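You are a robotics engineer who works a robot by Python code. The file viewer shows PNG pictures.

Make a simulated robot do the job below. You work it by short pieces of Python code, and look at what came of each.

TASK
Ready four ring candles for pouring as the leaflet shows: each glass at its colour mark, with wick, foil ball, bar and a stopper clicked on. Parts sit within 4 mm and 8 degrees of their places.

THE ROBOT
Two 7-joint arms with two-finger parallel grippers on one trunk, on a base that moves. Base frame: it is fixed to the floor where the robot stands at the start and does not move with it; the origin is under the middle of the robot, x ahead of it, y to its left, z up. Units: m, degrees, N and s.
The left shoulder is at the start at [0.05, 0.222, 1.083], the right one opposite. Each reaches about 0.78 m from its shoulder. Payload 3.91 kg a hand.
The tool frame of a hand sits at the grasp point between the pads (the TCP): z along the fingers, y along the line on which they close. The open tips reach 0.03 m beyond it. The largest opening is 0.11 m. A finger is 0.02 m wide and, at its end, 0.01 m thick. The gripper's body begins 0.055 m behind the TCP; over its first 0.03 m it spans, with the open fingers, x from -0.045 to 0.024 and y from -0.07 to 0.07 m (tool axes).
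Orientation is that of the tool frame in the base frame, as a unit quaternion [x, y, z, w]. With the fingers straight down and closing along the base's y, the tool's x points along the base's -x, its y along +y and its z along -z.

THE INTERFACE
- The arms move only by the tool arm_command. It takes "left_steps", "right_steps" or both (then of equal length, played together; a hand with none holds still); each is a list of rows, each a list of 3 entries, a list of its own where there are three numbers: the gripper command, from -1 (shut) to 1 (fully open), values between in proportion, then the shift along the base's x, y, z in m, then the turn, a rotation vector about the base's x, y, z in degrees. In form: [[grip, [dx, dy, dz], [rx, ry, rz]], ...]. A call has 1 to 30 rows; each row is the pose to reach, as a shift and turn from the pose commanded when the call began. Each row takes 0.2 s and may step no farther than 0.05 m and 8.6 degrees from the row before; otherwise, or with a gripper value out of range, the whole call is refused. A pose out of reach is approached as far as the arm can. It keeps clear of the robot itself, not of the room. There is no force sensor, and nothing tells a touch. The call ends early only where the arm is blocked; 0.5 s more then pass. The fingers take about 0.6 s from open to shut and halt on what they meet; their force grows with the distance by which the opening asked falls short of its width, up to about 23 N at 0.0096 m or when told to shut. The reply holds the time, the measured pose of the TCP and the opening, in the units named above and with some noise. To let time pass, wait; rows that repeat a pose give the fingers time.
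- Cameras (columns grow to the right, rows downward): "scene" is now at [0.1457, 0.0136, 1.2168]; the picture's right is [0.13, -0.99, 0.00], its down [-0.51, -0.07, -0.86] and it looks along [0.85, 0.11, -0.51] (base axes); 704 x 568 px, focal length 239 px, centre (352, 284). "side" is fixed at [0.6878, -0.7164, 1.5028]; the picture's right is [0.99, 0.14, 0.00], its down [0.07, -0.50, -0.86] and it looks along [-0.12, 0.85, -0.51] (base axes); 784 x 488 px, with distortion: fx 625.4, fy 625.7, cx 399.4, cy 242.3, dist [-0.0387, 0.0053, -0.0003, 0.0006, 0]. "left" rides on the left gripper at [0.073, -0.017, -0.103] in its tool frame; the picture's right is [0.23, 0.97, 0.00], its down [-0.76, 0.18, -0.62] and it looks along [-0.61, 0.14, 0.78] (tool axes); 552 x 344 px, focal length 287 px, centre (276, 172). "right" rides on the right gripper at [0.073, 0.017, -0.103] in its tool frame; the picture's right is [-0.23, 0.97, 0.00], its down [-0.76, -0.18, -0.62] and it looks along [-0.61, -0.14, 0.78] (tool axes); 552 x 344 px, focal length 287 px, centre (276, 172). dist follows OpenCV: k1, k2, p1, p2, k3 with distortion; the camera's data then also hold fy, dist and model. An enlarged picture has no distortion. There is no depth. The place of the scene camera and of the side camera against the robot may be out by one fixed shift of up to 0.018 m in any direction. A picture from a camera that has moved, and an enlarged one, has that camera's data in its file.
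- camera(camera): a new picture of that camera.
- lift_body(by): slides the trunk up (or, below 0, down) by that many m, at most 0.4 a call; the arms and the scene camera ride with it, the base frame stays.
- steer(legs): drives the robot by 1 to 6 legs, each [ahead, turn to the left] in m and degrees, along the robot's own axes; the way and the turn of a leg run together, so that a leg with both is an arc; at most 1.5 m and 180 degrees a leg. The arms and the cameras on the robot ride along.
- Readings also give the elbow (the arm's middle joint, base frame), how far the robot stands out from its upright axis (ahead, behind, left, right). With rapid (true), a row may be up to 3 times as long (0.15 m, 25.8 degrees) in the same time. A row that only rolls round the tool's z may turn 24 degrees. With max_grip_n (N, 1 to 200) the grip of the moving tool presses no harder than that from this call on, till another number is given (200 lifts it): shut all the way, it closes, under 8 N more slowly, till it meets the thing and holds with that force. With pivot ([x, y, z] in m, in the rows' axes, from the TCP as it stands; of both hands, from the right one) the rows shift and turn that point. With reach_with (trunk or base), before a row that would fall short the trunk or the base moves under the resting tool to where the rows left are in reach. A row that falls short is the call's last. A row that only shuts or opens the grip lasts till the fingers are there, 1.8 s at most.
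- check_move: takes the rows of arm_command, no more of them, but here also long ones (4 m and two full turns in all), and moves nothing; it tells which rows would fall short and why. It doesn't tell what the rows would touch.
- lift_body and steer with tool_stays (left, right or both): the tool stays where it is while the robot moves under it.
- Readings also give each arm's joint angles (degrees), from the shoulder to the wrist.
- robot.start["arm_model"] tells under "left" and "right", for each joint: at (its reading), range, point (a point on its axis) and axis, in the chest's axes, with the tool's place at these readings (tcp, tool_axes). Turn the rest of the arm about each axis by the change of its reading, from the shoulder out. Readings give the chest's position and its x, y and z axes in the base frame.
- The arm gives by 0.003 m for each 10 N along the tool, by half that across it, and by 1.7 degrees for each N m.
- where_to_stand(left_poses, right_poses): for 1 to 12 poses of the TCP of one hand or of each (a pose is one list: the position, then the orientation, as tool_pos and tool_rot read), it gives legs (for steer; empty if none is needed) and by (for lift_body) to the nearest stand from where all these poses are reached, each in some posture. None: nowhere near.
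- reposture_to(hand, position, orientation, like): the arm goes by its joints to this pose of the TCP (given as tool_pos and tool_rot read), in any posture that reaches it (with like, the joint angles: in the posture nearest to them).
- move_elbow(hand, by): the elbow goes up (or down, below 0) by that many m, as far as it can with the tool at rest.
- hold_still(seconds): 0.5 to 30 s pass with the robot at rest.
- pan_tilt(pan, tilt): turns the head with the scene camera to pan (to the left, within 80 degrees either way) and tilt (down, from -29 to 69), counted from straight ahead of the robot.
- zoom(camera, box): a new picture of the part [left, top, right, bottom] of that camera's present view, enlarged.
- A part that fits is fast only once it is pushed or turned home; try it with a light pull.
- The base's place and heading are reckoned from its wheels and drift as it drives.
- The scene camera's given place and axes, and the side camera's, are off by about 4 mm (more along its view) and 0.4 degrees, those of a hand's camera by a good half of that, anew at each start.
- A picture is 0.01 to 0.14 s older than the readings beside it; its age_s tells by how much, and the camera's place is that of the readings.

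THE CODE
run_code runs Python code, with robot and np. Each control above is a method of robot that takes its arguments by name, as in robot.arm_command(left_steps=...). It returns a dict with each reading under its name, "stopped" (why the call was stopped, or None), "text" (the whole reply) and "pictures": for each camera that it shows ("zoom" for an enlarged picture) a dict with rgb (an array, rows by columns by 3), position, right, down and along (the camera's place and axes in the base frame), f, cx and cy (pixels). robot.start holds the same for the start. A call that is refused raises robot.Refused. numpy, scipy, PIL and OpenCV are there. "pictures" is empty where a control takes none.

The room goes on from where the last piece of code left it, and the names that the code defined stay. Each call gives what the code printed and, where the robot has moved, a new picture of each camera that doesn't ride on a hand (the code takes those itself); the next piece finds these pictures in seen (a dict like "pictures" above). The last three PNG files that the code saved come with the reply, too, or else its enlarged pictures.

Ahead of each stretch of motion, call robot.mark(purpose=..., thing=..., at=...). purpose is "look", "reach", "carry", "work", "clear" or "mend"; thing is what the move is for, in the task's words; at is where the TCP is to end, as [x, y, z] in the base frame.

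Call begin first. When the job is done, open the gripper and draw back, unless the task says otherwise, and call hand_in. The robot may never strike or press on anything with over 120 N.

Request:
begin()

```text
The code runs in /workdir/runs/start0.
t: 0.0
left_tool_pos: [0.4326, 0.2951, 1.0955]
left_tool_rot: [0.001, 1.0, 0.0, 0.0]
left_grip_width: 0.1101
left_joint angles: [-29.6, 135.8, 41.0, 90.9, 128.6, -90.8, 28.8]
left_elbow: [0.1732, 0.4196, 1.2704]
right_tool_pos: [0.3974, -0.0671, 1.1112]
right_tool_rot: [0.0, 1.0, 0.001, 0.001]
right_grip_width: 0.1101
right_joint angles: [107.3, 21.7, -69.9, 91.1, -71.7, 115.2, -103.6]
right_elbow: [0.3178, -0.3129, 1.1734]
trunk travel left (down, up): [-0.325, 0.157]
robot x, y, heading: [-0.0011, -0.0016, -0.1]
stands out: [0.479, 0.293, 0.494, 0.382]
chest position: [0.0003, -0.0002, 1.0836]
chest axes: [[1.0, 0.0, 0.0], [0.0, 1.0, 0.0], [0.0, 0.0, 1.0]]
head pan, tilt: [7.3, 30.9]
at 0 s; pictures: scene, side
```

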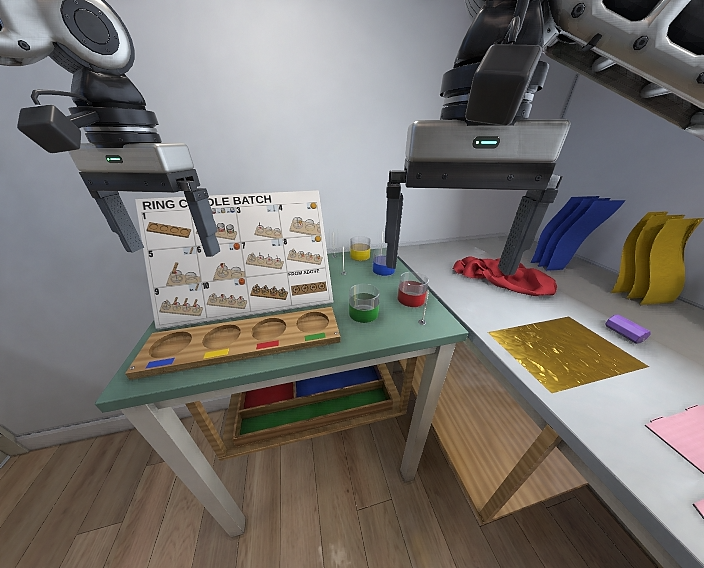

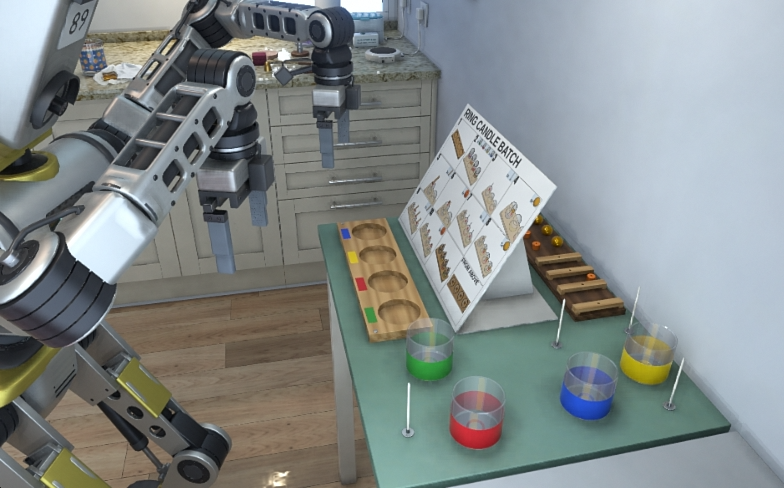

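```python
import numpy as np
from PIL import Image
print(robot.start.keys())
for k,v in robot.start['pictures'].items():
    print(k,{a:b for a,b in v.items() if a!='rgb'})
print(robot.start['arm_model'])
r=robot.zoom(camera='scene',box=[130,180,345,340])
print(r['text'])
Image.fromarray(r['pictures']['zoom']['rgb']).save('a.png')
r=robot.zoom(camera='side',box=[490,180,690,350])
Image.fromarray(r['pictures']['zoom']['rgb']).save('b.png')
r=robot.zoom(camera='side',box=[380,90,580,340])
Image.fromarray(r['pictures']['zoom']['rgb']).save('c.png')
```

```text
dict_keys(['stopped', 'text', 't', 'left_tool_pos', 'left_tool_rot', 'left_grip_width', 'left_joint angles', 'left_elbow', 'right_tool_pos', 'right_tool_rot', 'right_grip_width', 'right_joint angles', 'right_elbow', 'trunk travel left (down, up)', 'robot x, y, heading', 'stands out', 'chest position', 'chest axes', 'head pan, tilt', 'pictures', 'arm_model'])
scene {'position': array([0.1457, 0.0136, 1.2168]), 'right': array([ 0.1274, -0.9919,  0.    ]), 'down': array([-0.5094, -0.0654, -0.858 ]), 'along': array([ 0.851 ,  0.1093, -0.5136]), 'f': 239.1, 'cx': 352.0, 'cy': 284.0, 'age_s': 0.027}
right {'position': array([ 0.3246, -0.049 ,  1.2138]), 'right': array([2.269e-01, 9.739e-01, 4.000e-04]), 'down': array([ 0.7616, -0.1777,  0.6233]), 'along': array([ 0.607 , -0.1411, -0.782 ]), 'f': 287.3, 'cx': 276.0, 'cy': 172.0, 'age_s': 0.021}
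left {'position': array([0.3602, 0.279 , 1.1985]), 'right': array([-0.2281,  0.9736, -0.0013]), 'down': array([0.7607, 0.1791, 0.6238]), 'along': array([ 0.6076,  0.1413, -0.7816]), 'f': 287.3, 'cx': 276.0, 'cy': 172.0, 'age_s': 0.035}
side {'position': array([ 0.6878, -0.7164,  1.5028]), 'right': array([0.9904, 0.1381, 0.    ]), 'down': array([ 0.0702, -0.5032, -0.8613]), 'along': array([-0.1189,  0.8531, -0.508 ]), 'f': 625.4, 'cx': 399.4, 'cy': 242.3, 'fy': 625.7, 'dist': array([-0.0387,  0.0053, -0.0003,  0.0006,  0.    ]), 'model': 'radial', 'age_s': 0.045}
{'left': {'at': [-29.6, 135.84, 41.02, 90.91, 128.62, -90.85, 28.81], 'range': [[-66.0, 170.0], [-23.0, 147.0], [-147.0, 147.0], [2.0, 144.0], [-164.0, 164.0], [-115.0, 115.0], [-172.0, 172.0]], 'point': [[0.05, 0.1578, 0.0], [0.05, 0.2222, 0.0], [0.0816, 0.2844, 0.0557], [0.1731, 0.4202, 0.1861], [0.2612, 0.3895, 0.2], [0.4328, 0.2952, 0.2029], [0.4328, 0.2952, 0.1479]], 'axis': [[0.0, -1.0, 0.0], [0.8695, 0.0, -0.494], [-0.3544, -0.6967, -0.6237], [0.311, 0.5412, -0.7812], [-0.8761, 0.4819, -0.0149], [-0.4819, -0.8762, 0.0], [-0.0001, 0.0001, 1.0]], 'slides': [False, False, False, False, False, False, False], 'tcp': [0.4328, 0.2952, 0.0129], 'tool_axes': [[-1.0, 0.0, -0.0001], [0.0, 1.0, -0.0001], [0.0001, -0.0001, -1.0]]}, 'right': {'at': [107.28, 21.66, -69.94, 91.07, -71.7, 115.16, -103.57], 'range': [[-66.0, 170.0], [-23.0, 147.0], [-147.0, 147.0], [2.0, 144.0], [-164.0, 164.0], [-115.0, 115.0], [-172.0, 172.0]], 'point': [[0.05, -0.1578, 0.0], [0.05, -0.2222, 0.0], [0.1292, -0.2552, 0.0247], [0.3187, -0.3146, 0.0908], [0.3561, -0.2406, 0.1357], [0.3977, -0.0683, 0.2189], [0.3977, -0.0683, 0.1639]], 'axis': [[0.0, -1.0, 0.0], [0.2971, 0.0, -0.9548], [0.8874, -0.3691, 0.2761], [-0.4, -0.3187, 0.8593], [0.2126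, 0.8798, 0.4253], [-0.972, 0.2349, 0.0001], [0.0, 0.0001, -1.0]], 'slides': [False, False, False, False, False, False, False], 'tcp': [0.3977, -0.0683, 0.0289], 'tool_axes': [[-1.0, 0.0002, 0.0], [0.0002, 1.0, 0.0001], [0.0, 0.0001, -1.0]]}}
3.27 times; it has an f, cx and cy of its own
at 0 s; pictures: a.png, b.png, c.png
```

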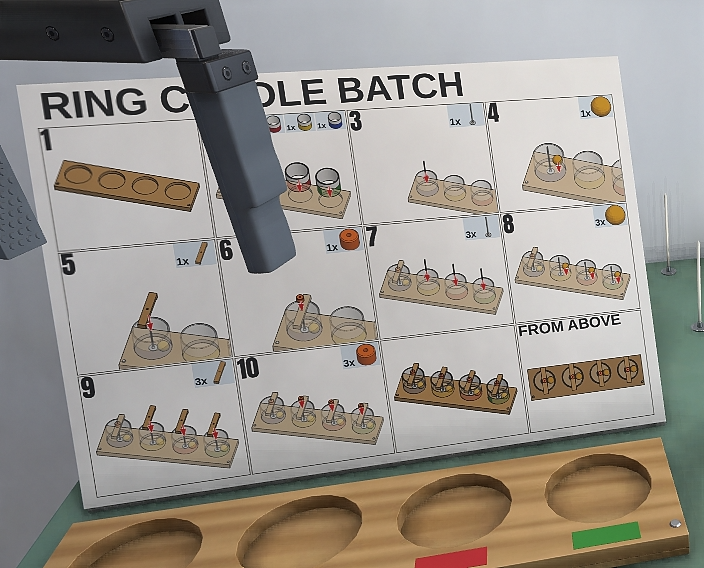

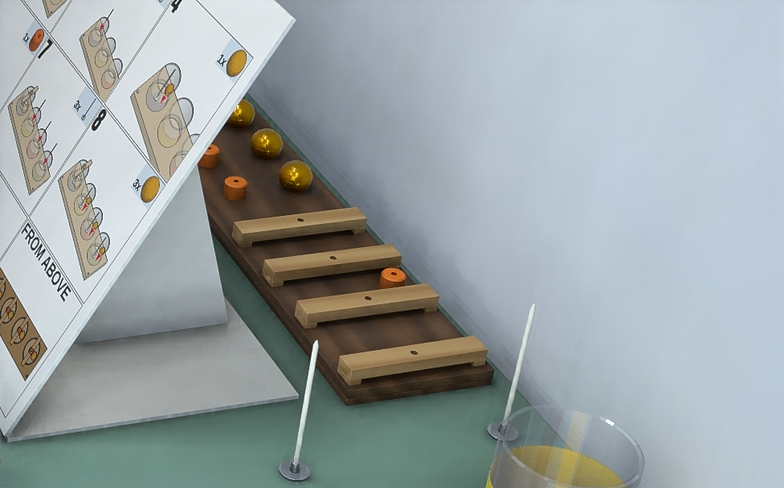

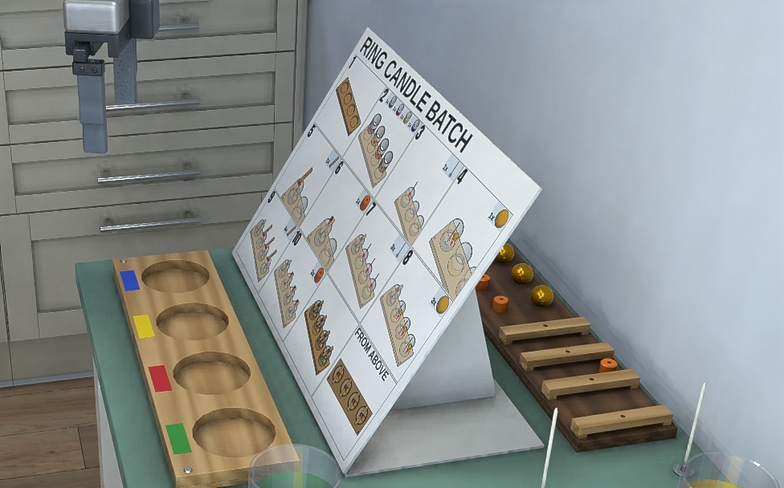

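```python
def save(p,n,s=1):
    im=Image.fromarray(p['rgb'])
    if s!=1: im=im.resize((int(im.width*s),int(im.height*s)),Image.LANCZOS)
    im.save(n)
def zoom(c,box,n=None,s=1):
    r=robot.zoom(camera=c,box=[float(b) for b in box]); p=r['pictures']['zoom']
    if n: save(p,n,s)
    return p
def cam(c,n=None,s=1):
    p=robot.camera(camera=c)['pictures'][c]
    if n: save(p,n,s)
    return p
zoom('scene',[238,250,338,320],'a.png',1.5)
L0=cam('left','b.png',2)
R0=cam('right','c.png',2)
```

```text
at 0 s; pictures: a.png, b.png, c.png
```

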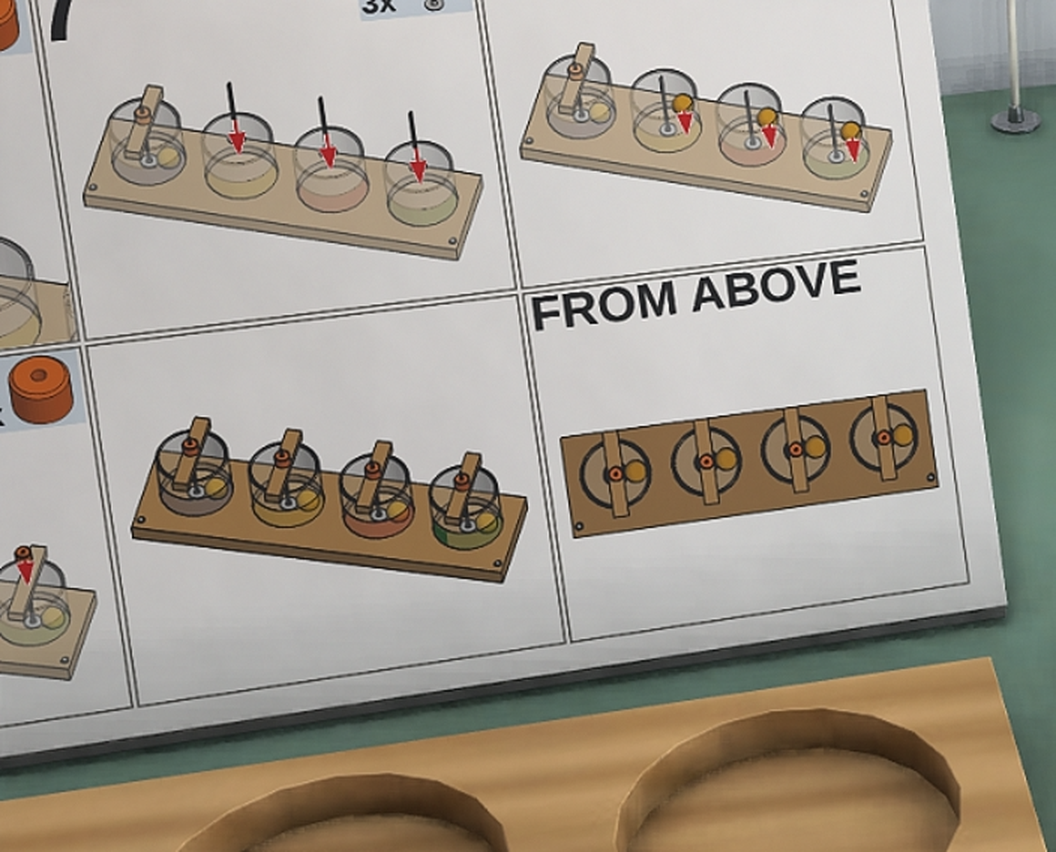

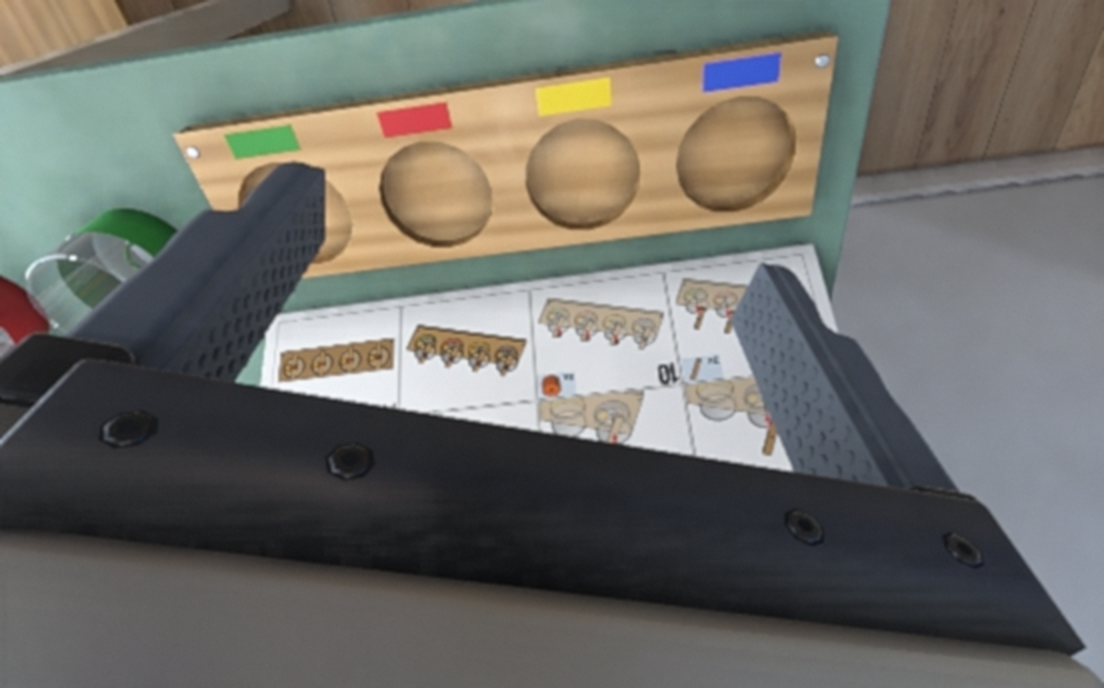

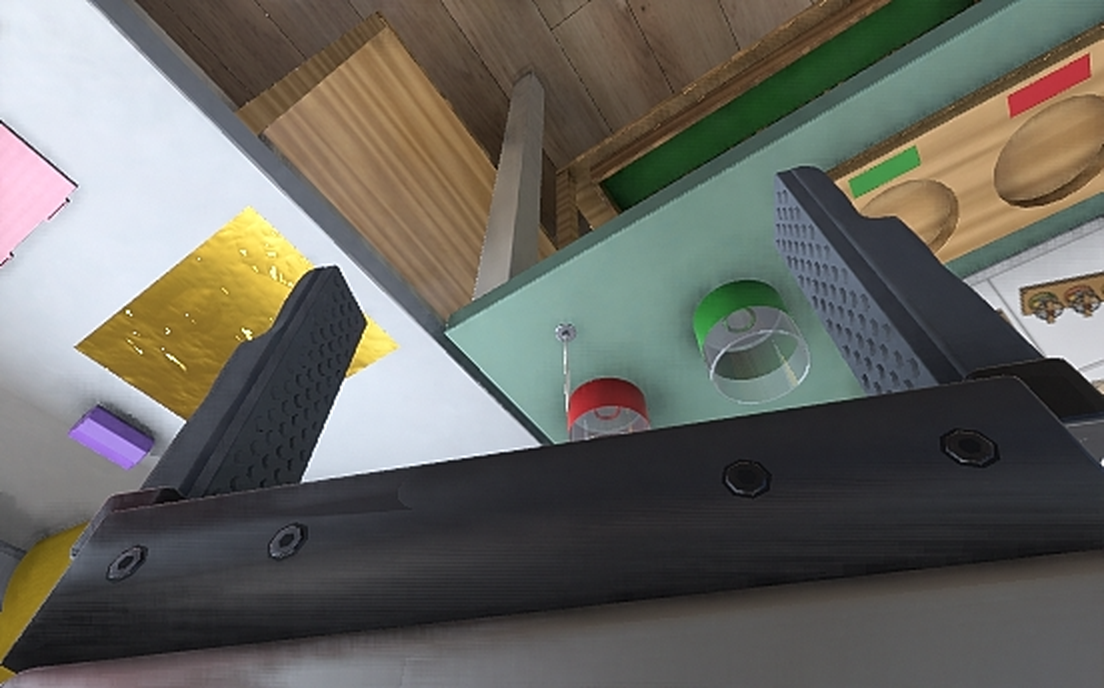

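```python
zoom('scene',[228,200,328,255],'a.png',1.5)
zoom('scene',[145,240,255,320],'b.png',1.5)
zoom('scene',[286,268,334,302],'c.png',1.5)
```

```text
at 0 s; pictures: a.png, b.png, c.png
```

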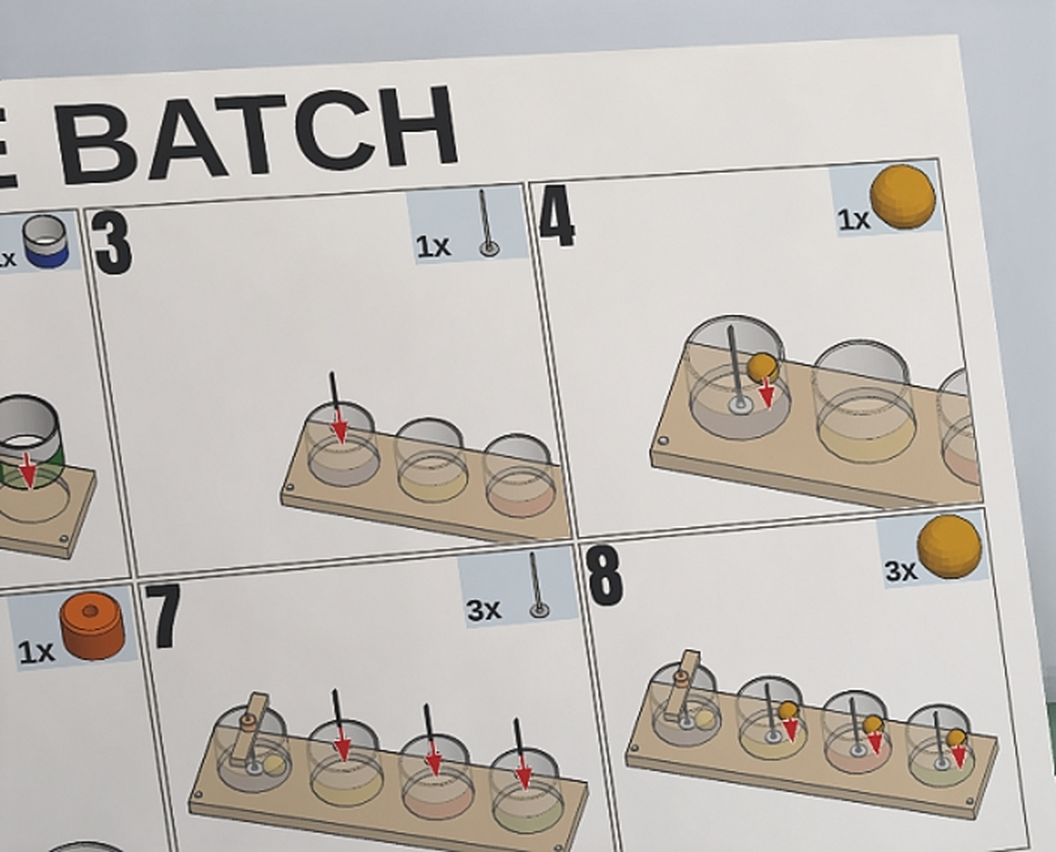

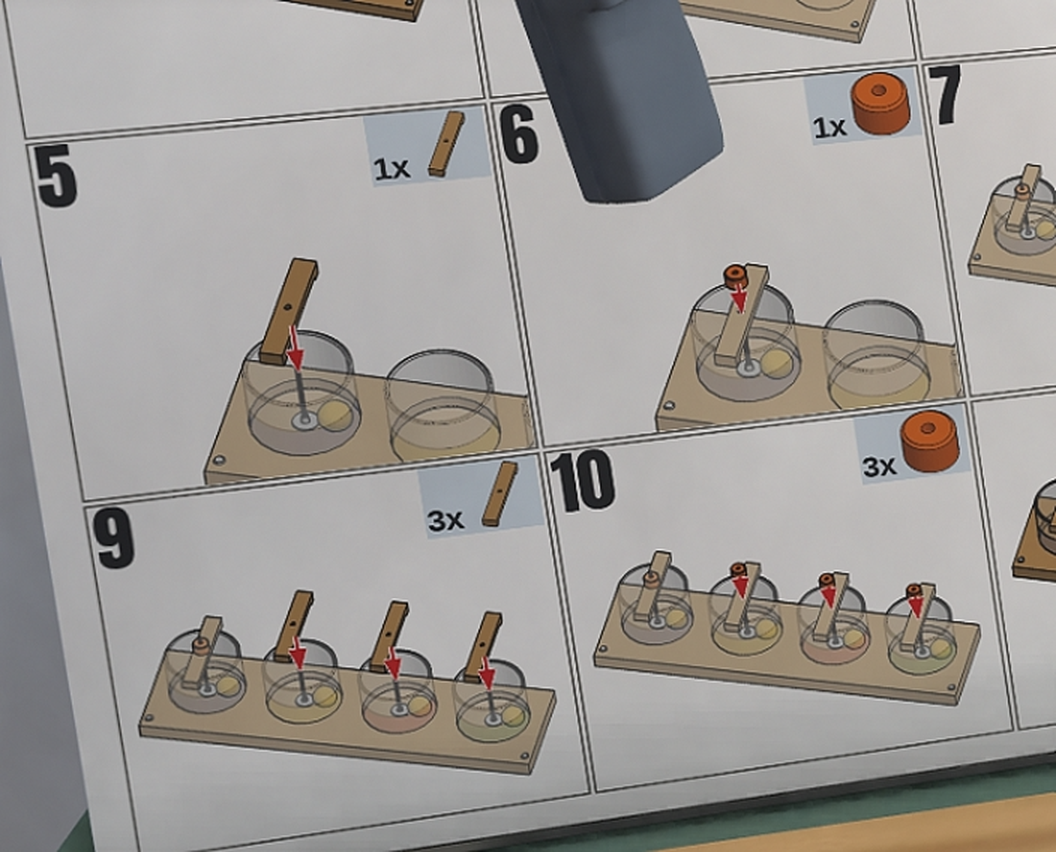

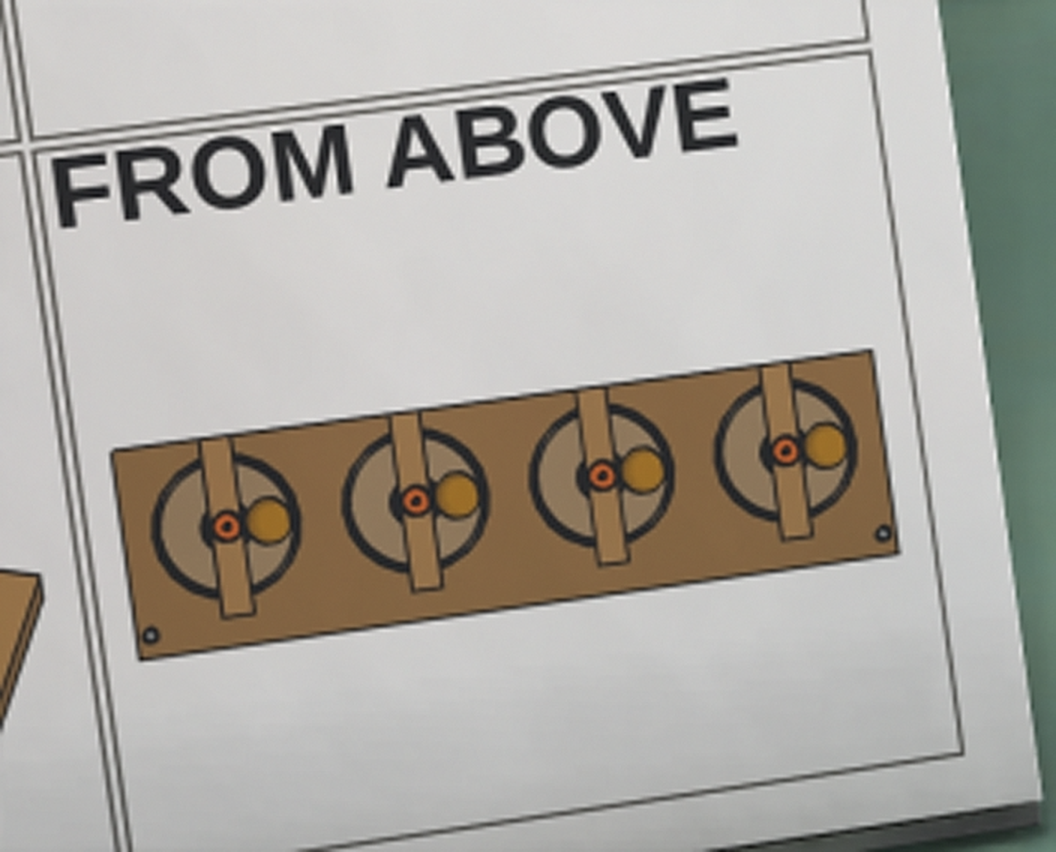

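```python
zoom('side',[385,310,545,455],'a.png',1.5)
zoom('side',[540,275,720,425],'b.png',1.5)
zoom('side',[520,205,640,325],'c.png',1.5)
```

```text
at 0 s; pictures: a.png, b.png, c.png
```

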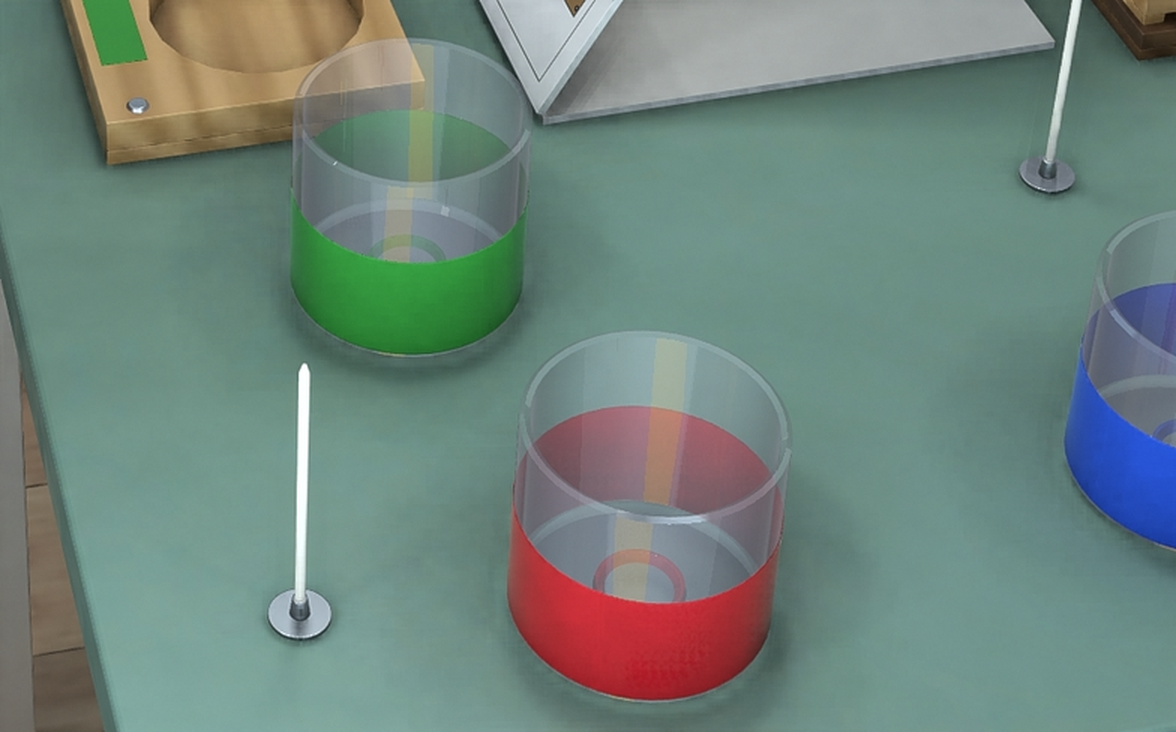

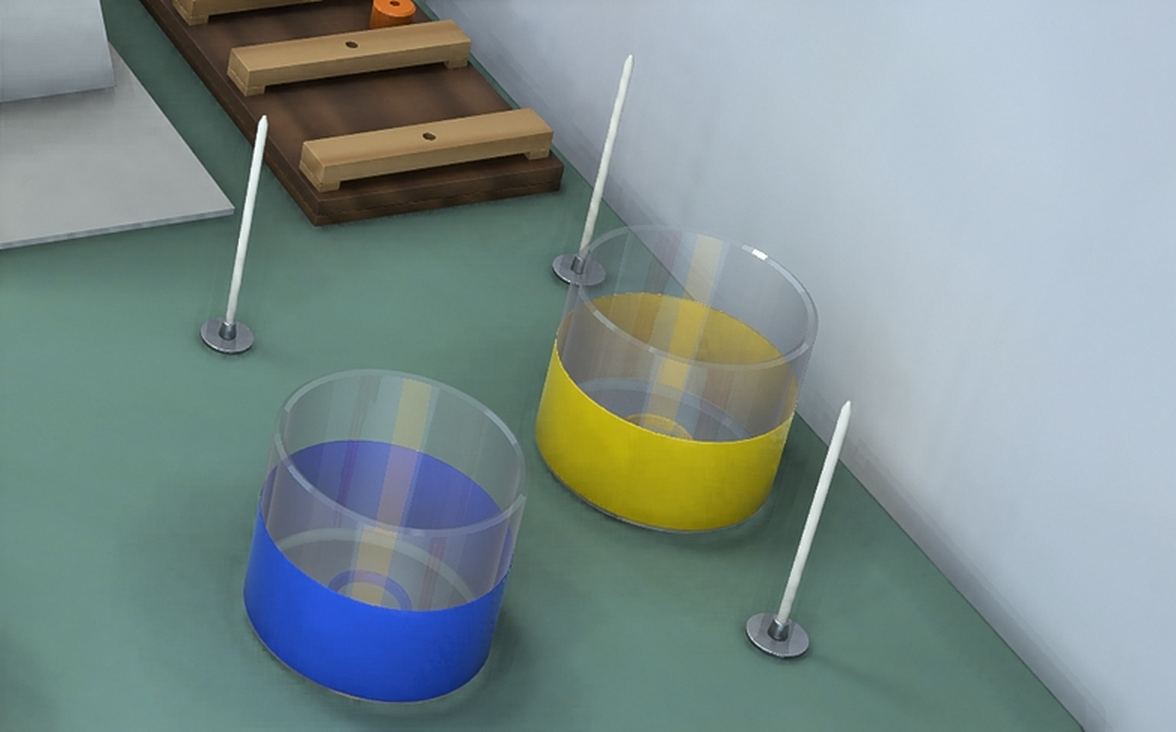

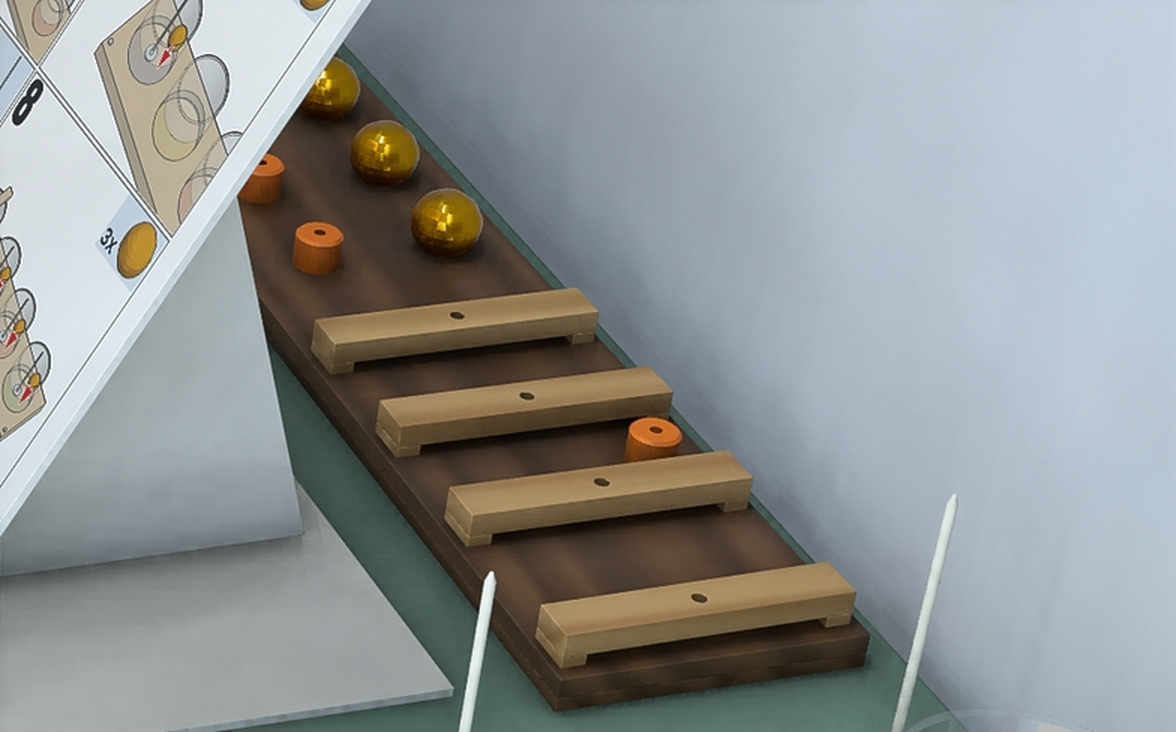

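```python
import cv2
from scipy.spatial.transform import Rotation as Rot
from scipy.optimize import least_squares
np.set_printoptions(precision=4,suppress=True,linewidth=150)
def ray(p,u,v):
    x=(u-p['cx'])/p['f']; y=(v-p['cy'])/p.get('fy',p['f'])
    if p.get('dist') is not None and np.any(p['dist']):
        x,y=cv2.undistortPoints(np.array([[[x,y]]],float),np.eye(3),np.array(p['dist'],float))[0,0]
    d=x*np.array(p['right'])+y*np.array(p['down'])+np.array(p['along'])
    return np.array(p['position'],float),d/np.linalg.norm(d)
def proj(p,X):
    X=np.atleast_2d(X)-np.array(p['position'])
    z=X@p['along']; x=X@p['right']/z; y=X@p['down']/z
    if p.get('dist') is not None and np.any(p['dist']):
        k1,k2,p1,p2,k3=p['dist']; r2=x*x+y*y; s=1+k1*r2+k2*r2*r2+k3*r2**3
        x,y=x*s+2*p1*x*y+p2*(r2+2*x*x), y*s+p1*(r2+2*y*y)+2*p2*x*y
    return np.c_[x*p['f']+p['cx'],y*p.get('fy',p['f'])+p['cy']]
def onz(p,u,v,z):
    o,d=ray(p,u,v); return o+d*(z-o[2])/d[2]
def tri(obs):
    A=np.zeros((3,3));b=np.zeros(3);rs=[]
    for p,u,v in obs:
        o,d=ray(p,u,v);M=np.eye(3)-np.outer(d,d);A+=M;b+=M@o;rs.append((o,M))
    X=np.linalg.solve(A,b)
    return X,np.array([np.linalg.norm(M@(X-o)) for o,M in rs])
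S0=cam('scene');D0=cam('side')
zS=zoom('scene',[115,295,355,395],'a.png',1.5)
zL=zoom('left',[70,0,440,180],'b.png',2)
zD=zoom('side',[310,210,450,350],'c.png',1.5)
for z in (zS,zL,zD): print(z['rgb'].shape,{a:b for a,b in z.items() if a!='rgb'})
```

```text
(568, 704, 3) {'position': array([0.1457, 0.0136, 1.2168]), 'right': array([ 0.1274, -0.9919,  0.    ]), 'down': array([-0.5094, -0.0654, -0.858 ]), 'along': array([ 0.851 ,  0.1093, -0.5136]), 'f': 701.4, 'cx': 695.2, 'cy': 105.1, 'age_s': 0.027}
(344, 552, 3) {'position': array([0.3602, 0.279 , 1.1985]), 'right': array([-0.2281,  0.9736, -0.0013]), 'down': array([0.7607, 0.1791, 0.6238]), 'along': array([ 0.6076,  0.1413, -0.7816]), 'f': 428.6, 'cx': 307.3, 'cy': 256.6, 'age_s': 0.035}
(488, 784, 3) {'position': array([ 0.6878, -0.7164,  1.5028]), 'right': array([0.9904, 0.1381, 0.    ]), 'down': array([ 0.0702, -0.5032, -0.8613]), 'along': array([-0.1189,  0.8531, -0.508 ]), 'f': 2178.1, 'cx': 459.7, 'cy': 112.4, 'age_s': 0.045}
at 0 s; pictures: a.png, b.png, c.png
```

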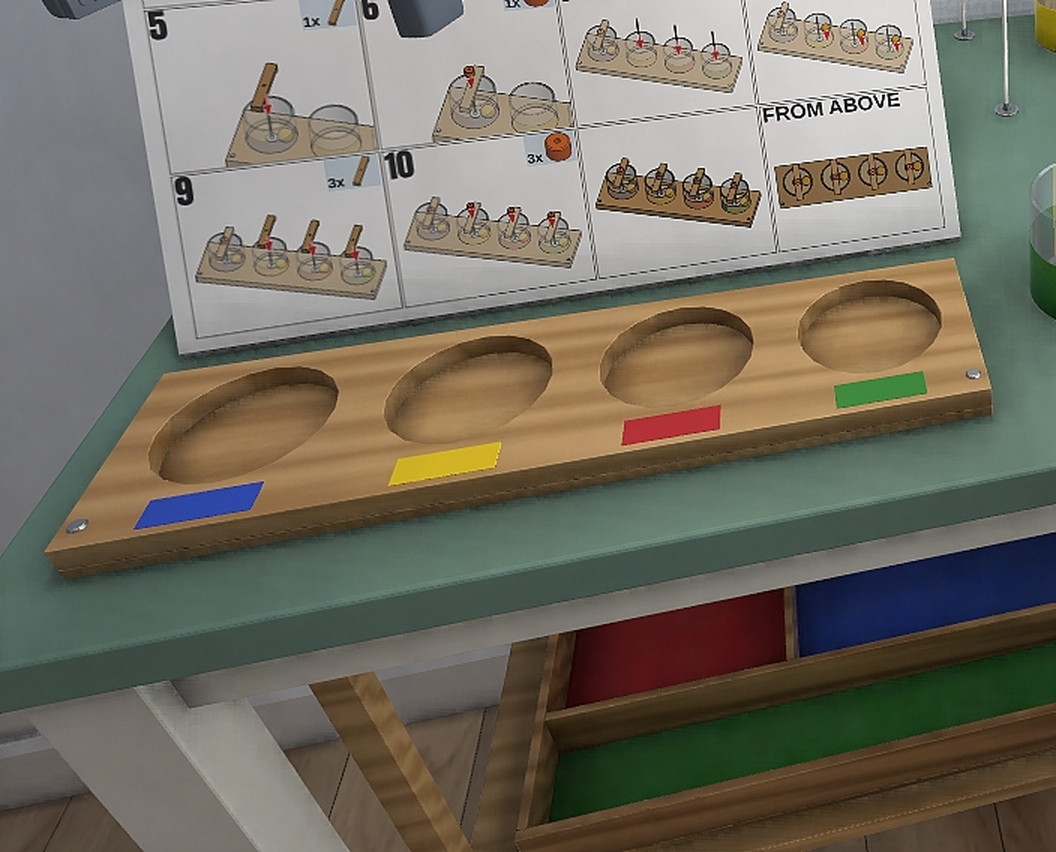

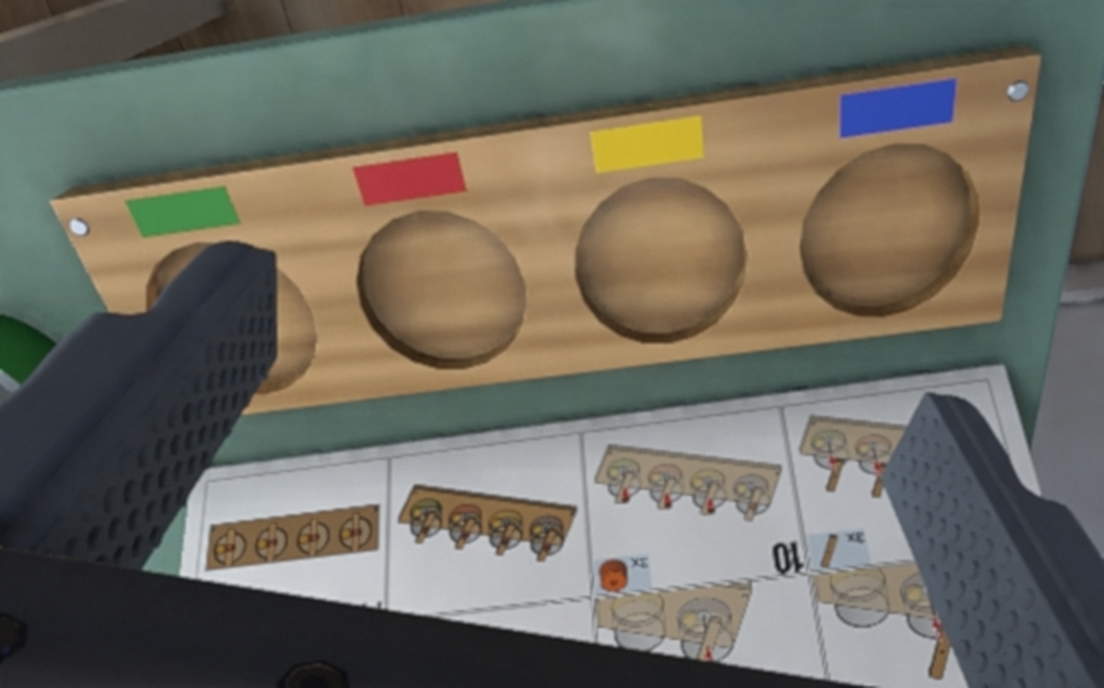

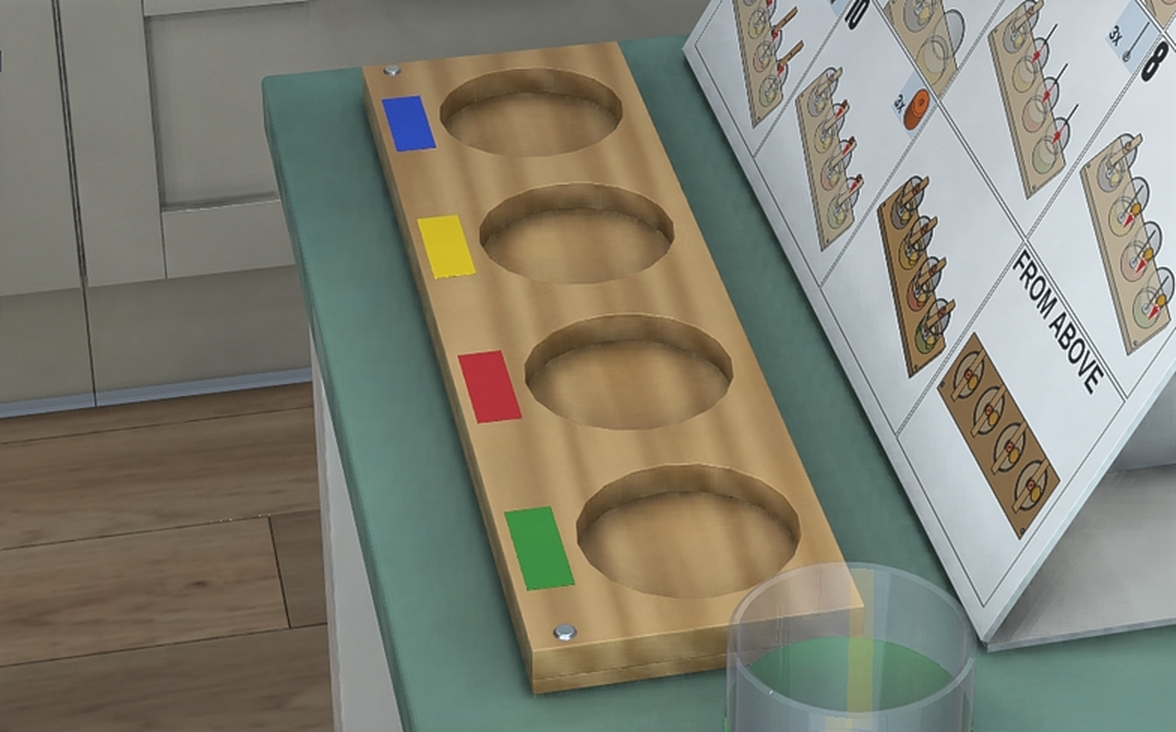

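```python
OBS=[]  # (camname, pic, id, u, v, sigma_px)
def add(c,p,s,d,sig=1.0):
    q={a:b for a,b in p.items() if a!='rgb'}
    for k,(u,v) in d.items(): OBS.append((c,q,k,u/s,v/s,sig))
def lab(n,pts): return {n+x:pt for x,pt in zip(['FL','FR','BR','BL'],pts)}
add('scene',zS,1.5,{'rFL':(45,552),'rFR':(991,389),'rBR':(954,259),'rBL':(162,374),'sB':(77,526),'sG':(973,374),
 **lab('b',[(134,529),(251,510),(264,481),(151,499)]),**lab('y',[(388,486),(497,467),(502,442),(397,459)]),
 **lab('d',[(622,445),(720,428),(720,405),(625,421)]),**lab('g',[(837,408),(927,393),(923,371),(834,385)])})
add('left',zL,2,{'rFL':(1041,55),'rFR':(51,201),'rBL':(1001,320),'sB':(1017,90),'sG':(79,227),
 **lab('b',[(956,79),(840,95),(840,138),(952,122)]),**lab('y',[(702,116),(590,132),(596,173),(703,157)]),
 **lab('d',[(458,152),(353,167),(365,206),(467,191)]),**lab('g',[(226,186),(126,201),(142,238),(240,223)])})
add('side',zD,1.5,{'rFL':(363,67),'rFR':(532,651),'rBR':(863,606),'rBL':(617,42),'sB':(392,70),'sG':(565,632),
 **lab('b',[(382,98),(397,152),(436,148),(420,95)]),**lab('y',[(418,217),(435,279),(476,274),(458,214)]),
 **lab('d',[(457,354),(477,424),(522,418),(500,350)]),**lab('g',[(503,511),(527,591),(575,585),(550,506)])})
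for k in ['rFL','rFR','rBR','rBL','sB','sG']:
    print(k,*tri([(o[1],o[3],o[4]) for o in OBS if o[2]==k]))
zS2=zoom('scene',[325,225,475,345],'a.png',1.5)
zR=zoom('right',[210,80,430,225],'b.png',2)
zR2=zoom('right',[400,10,552,150],'c.png',2)
```

```text
rFL [0.3851 0.4525 0.8482] [0.0101 0.0071 0.0036]
rFR [0.527  0.0848 0.8483] [0.0044 0.0016 0.0037]
rBR [0.6296 0.1253 0.8471] [0.005 0.005]
rBL [0.4861 0.4924 0.8476] [0.0112 0.0073 0.0046]
sB [0.3979 0.4497 0.8493] [0.0103 0.0072 0.0038]
sG [0.5356 0.095  0.8491] [0.0048 0.002  0.0038]
at 0 s; pictures: a.png, b.png, c.png
```

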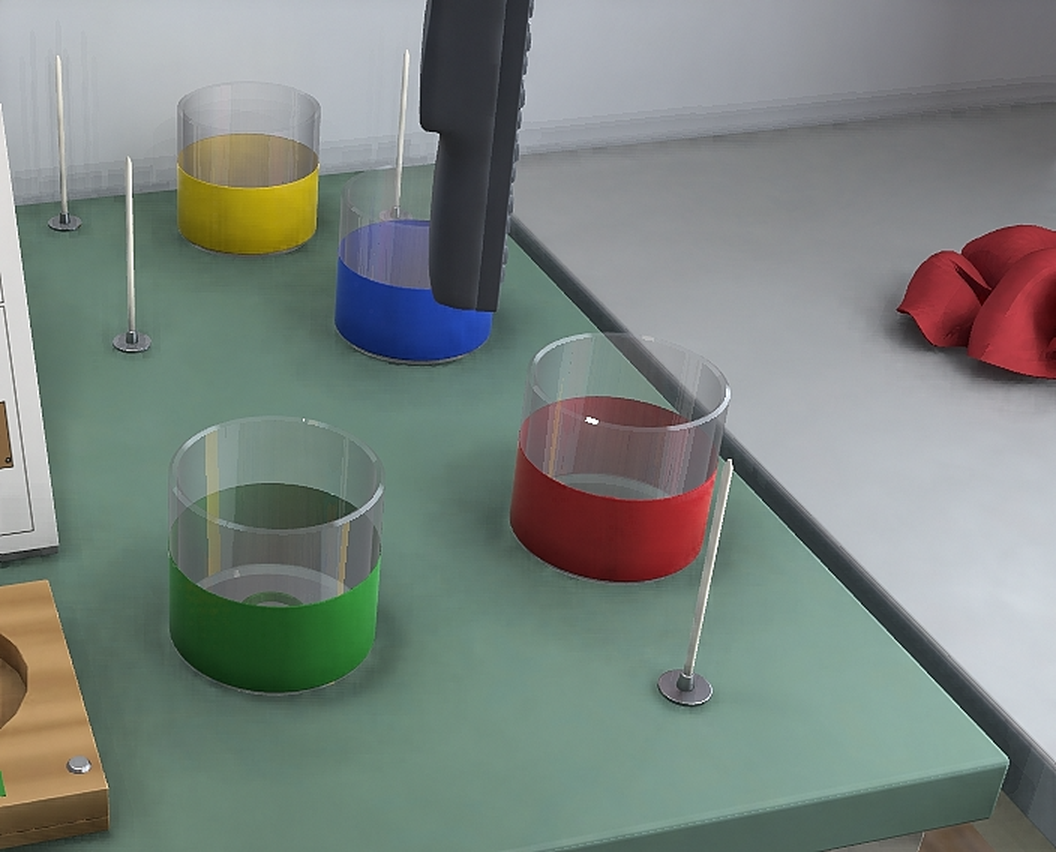

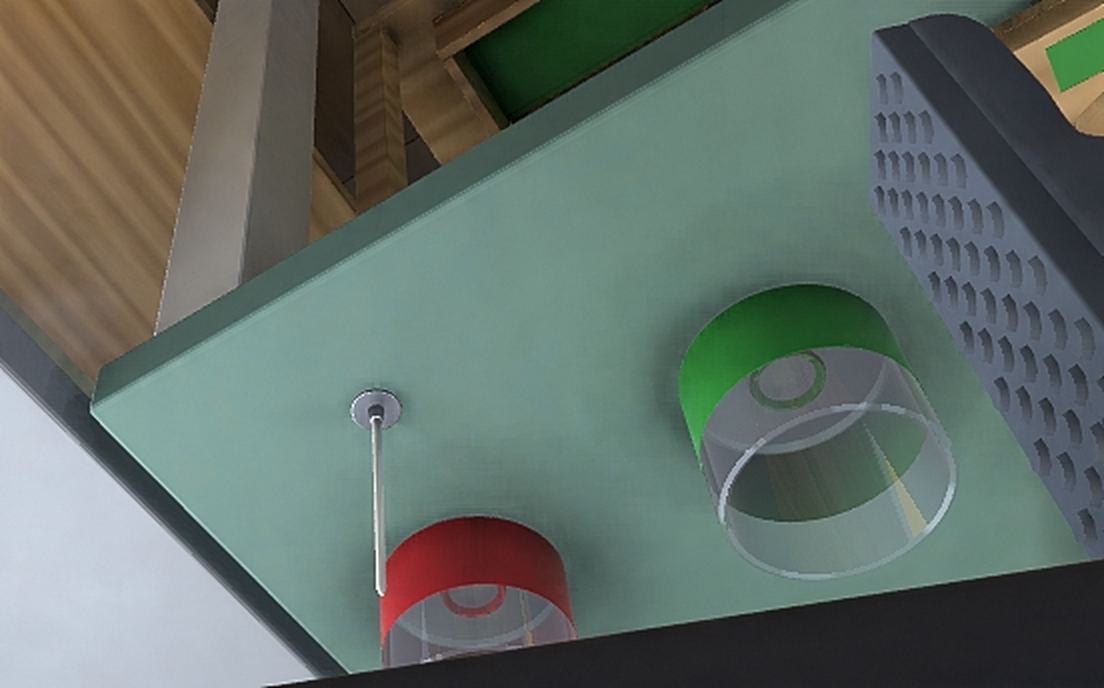

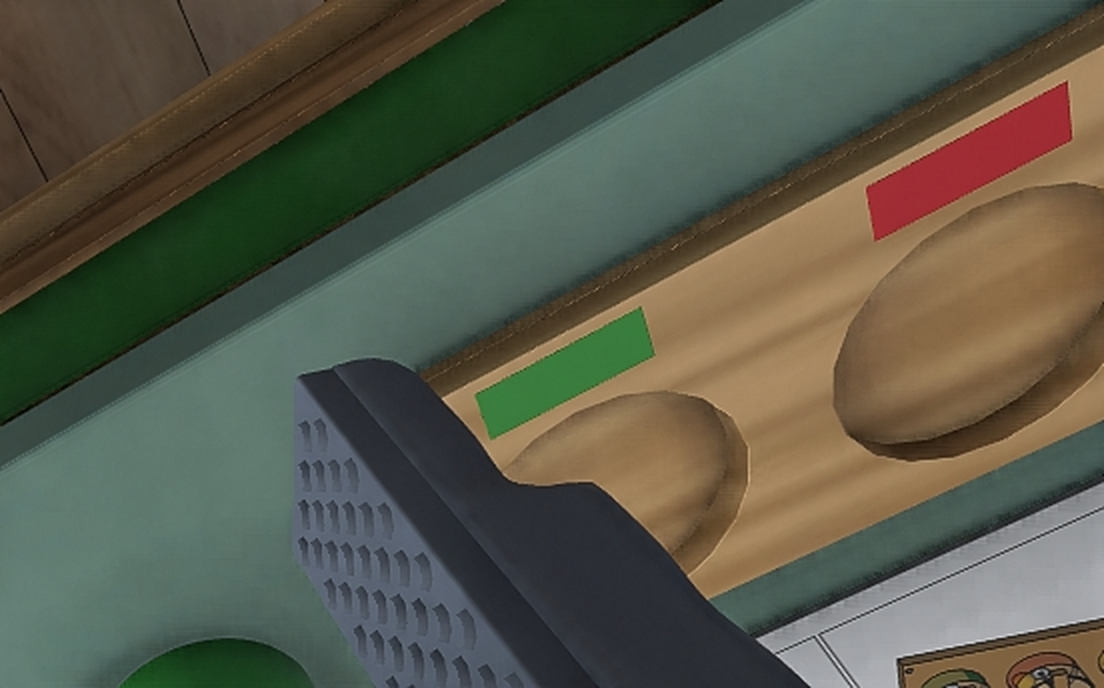

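```python
zD2=zoom('side',[385,310,545,455]);zD3=zoom('side',[540,275,720,425]);zD4=zoom('side',[520,205,640,325])
add('side',zD2,1.5,{'w1':(299,613),'w1t':(305,363),'w2':(1047,174),'sG':(137,105)})
add('side',zD3,1.5,{'w2':(227,336),'w2t':(264,115),'w3':(579,269),'w3t':(631,55),'w4':(777,635),'w4t':(849,401)})
add('scene',zS2,1.5,{'w1':(685,688),'w1t':(731,458),'w2':(131,342),'w2t':(129,156),'w3':(64,222),'w3t':(58,55),'w4':(396,215),'w4t':(407,49),'tFR':(1008,760),'sG':(78,765)})
add('right',zR,2,{'w1':(376,410),'w1t':(381,596),'tFR':(91,410)})
add('right',zR2,2,{**lab('g',[(641,306),(475,394),(492,440),(655,355)]),**lab('d',[(1068,80),(865,187),(875,242),(1072,139)])})
zA=zoom('scene',[130,180,345,340]); zB=zoom('side',[380,90,580,340])
add('scene',zA,1,{'lTL':(17,85),'lTR':(618,56),'lBR':(665,422),'lBL':(85,508)})
add('side',zB,1,{'lTL':(366,27),'lTR':(540,187),'lBR':(345,472),'lBL':(232,252)})
add('left',zL,2,{'lBL':(1004,366)})
CAMS=['scene','side','left','right']
CAL={c:np.zeros(6) for c in CAMS}; SHIFT=np.zeros(3)
def corr(c,p,cal=None,sh=None):
    cal=CAL[c] if cal is None else cal; sh=SHIFT if sh is None else sh
    R=np.c_[p['right'],p['down'],p['along']]
    U,_,Vt=np.linalg.svd(R);R=U@Vt
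    q=dict(p); q['position']=np.array(p['position'])+R@cal[:3]+(sh if c in('scene','side') else 0)
    R2=R@Rot.from_rotvec(cal[3:]).as_matrix()
    q['right'],q['down'],q['along']=R2.T
    return q
def bundle(verbose=True):
    global SHIFT,PT
    ids=sorted({o[2] for o in OBS if len({(q[0],tuple(np.round(q[1]['position'],2))) for q in OBS if q[2]==o[2]})>1})
    ob=[o for o in OBS if o[2] in ids]
    X0=np.array([tri([(o[1],o[3],o[4]) for o in ob if o[2]==k])[0] for k in ids])
    flat=[i for i,k in enumerate(ids) if k[0] in 'rbydg' and k[1:] in('FL','FR','BR','BL')]
    wk=[i for i,k in enumerate(ids) if k in('w1','w2','w3','w4')]
    def f(x):
        cal={c:x[6*i:6*i+6] for i,c in enumerate(CAMS)};sh=x[24:27];X=x[27:].reshape(-1,3);r=[]
        for c,p,k,u,v,s in ob:
            r+=list((proj(corr(c,p,cal[c],sh),X[ids.index(k)])[0]-[u,v])/s)
        for c in CAMS:
            m=1 if c in('scene','side') else .55
            r+=list(cal[c][:3]/(np.array([.0025,.0025,.004])*m))+list(cal[c][3:]/(np.radians(.28)*m))
        r+=list(sh/.008)
        r+=list((X[flat,2]-X[flat,2].mean())/.0003)+list((X[wk,2]-X[wk,2].mean())/.0003)
        return np.array(r)
    s=least_squares(f,np.r_[np.zeros(27),X0.ravel()],x_scale=.001)
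    for i,c in enumerate(CAMS): CAL[c]=s.x[6*i:6*i+6]
    SHIFT=s.x[24:27]; PT=dict(zip(ids,s.x[27:].reshape(-1,3)))
    res=s.fun[:2*len(ob)].reshape(-1,2)
    if verbose:
        print('rms',np.sqrt((res**2).mean()),'shift',SHIFT)
        for c in CAMS: print(c,CAL[c][:3]*1000,np.degrees(CAL[c][3:]))
        for o,e in zip(ob,res):
            if np.abs(e).max()>1.5: print('big',o[0],o[2],e)
    return s
s=bundle()
for k,v in PT.items(): print(k,v)
```

```text
rms 0.3219021363460322 shift [ 0.0051 -0.0053 -0.0092]
scene [0.8938 0.6239 5.5956] [-0.4449  0.2093  0.1242]
side [-1.1251 -0.8242 -0.2731] [ 0.2685 -0.0914 -0.4665]
left [ 0.6842 -0.1488 -0.4854] [0.0377 0.0231 0.1339]
right [-0.3903  0.3939  0.0962] [-0.0595 -0.0228 -0.1232]
bBL [0.4169 0.4288 0.8413]
bBR [0.4323 0.388  0.8412]
bFL [0.4022 0.4231 0.8413]
bFR [0.4175 0.3821 0.8412]
dBL [0.4862 0.247  0.8413]
dBR [0.502  0.2064 0.8412]
dFL [0.4715 0.2416 0.8413]
dFR [0.4872 0.2006 0.8412]
gBL [0.5211 0.1561 0.8413]
gBR [0.5368 0.1153 0.8412]
gFL [0.5063 0.1506 0.8413]
gFR [0.522  0.1099 0.8411]
lBL [0.5148 0.5092 0.8294]
lBR [0.6704 0.1237 0.8278]
lTL [0.6511 0.5624 1.087 ]
lTR [0.8076 0.1775 1.0871]
rBL [0.4888 0.4893 0.8411]
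rBR [0.6306 0.1182 0.8412]
rFL [0.3876 0.4499 0.8411]
rFR [0.5292 0.0798 0.8411]
sB [0.4005 0.4477 0.8416]
sG [0.5378 0.0902 0.8413]
tFR [ 0.5961 -0.2062  0.8236]
w1 [ 0.6182 -0.1056  0.8251]
w1t [ 0.6187 -0.1059  0.9183]
w2 [0.8387 0.1202 0.825 ]
w2t [0.8385 0.1198 0.9182]
w3 [0.9657 0.1766 0.8251]
w3t [0.9655 0.1759 0.9177]
w4 [0.9949 0.0004 0.8252]
w4t [0.9947 0.0004 0.9182]
yBL [0.4515 0.338  0.8413]
yBR [0.4671 0.297  0.8412]
yFL [0.4369 0.3327 0.8413]
yFR [0.4526 0.291  0.8412]
at 0 s; pictures: 024_zoom.png, 025_zoom.png, 026_zoom.png
```

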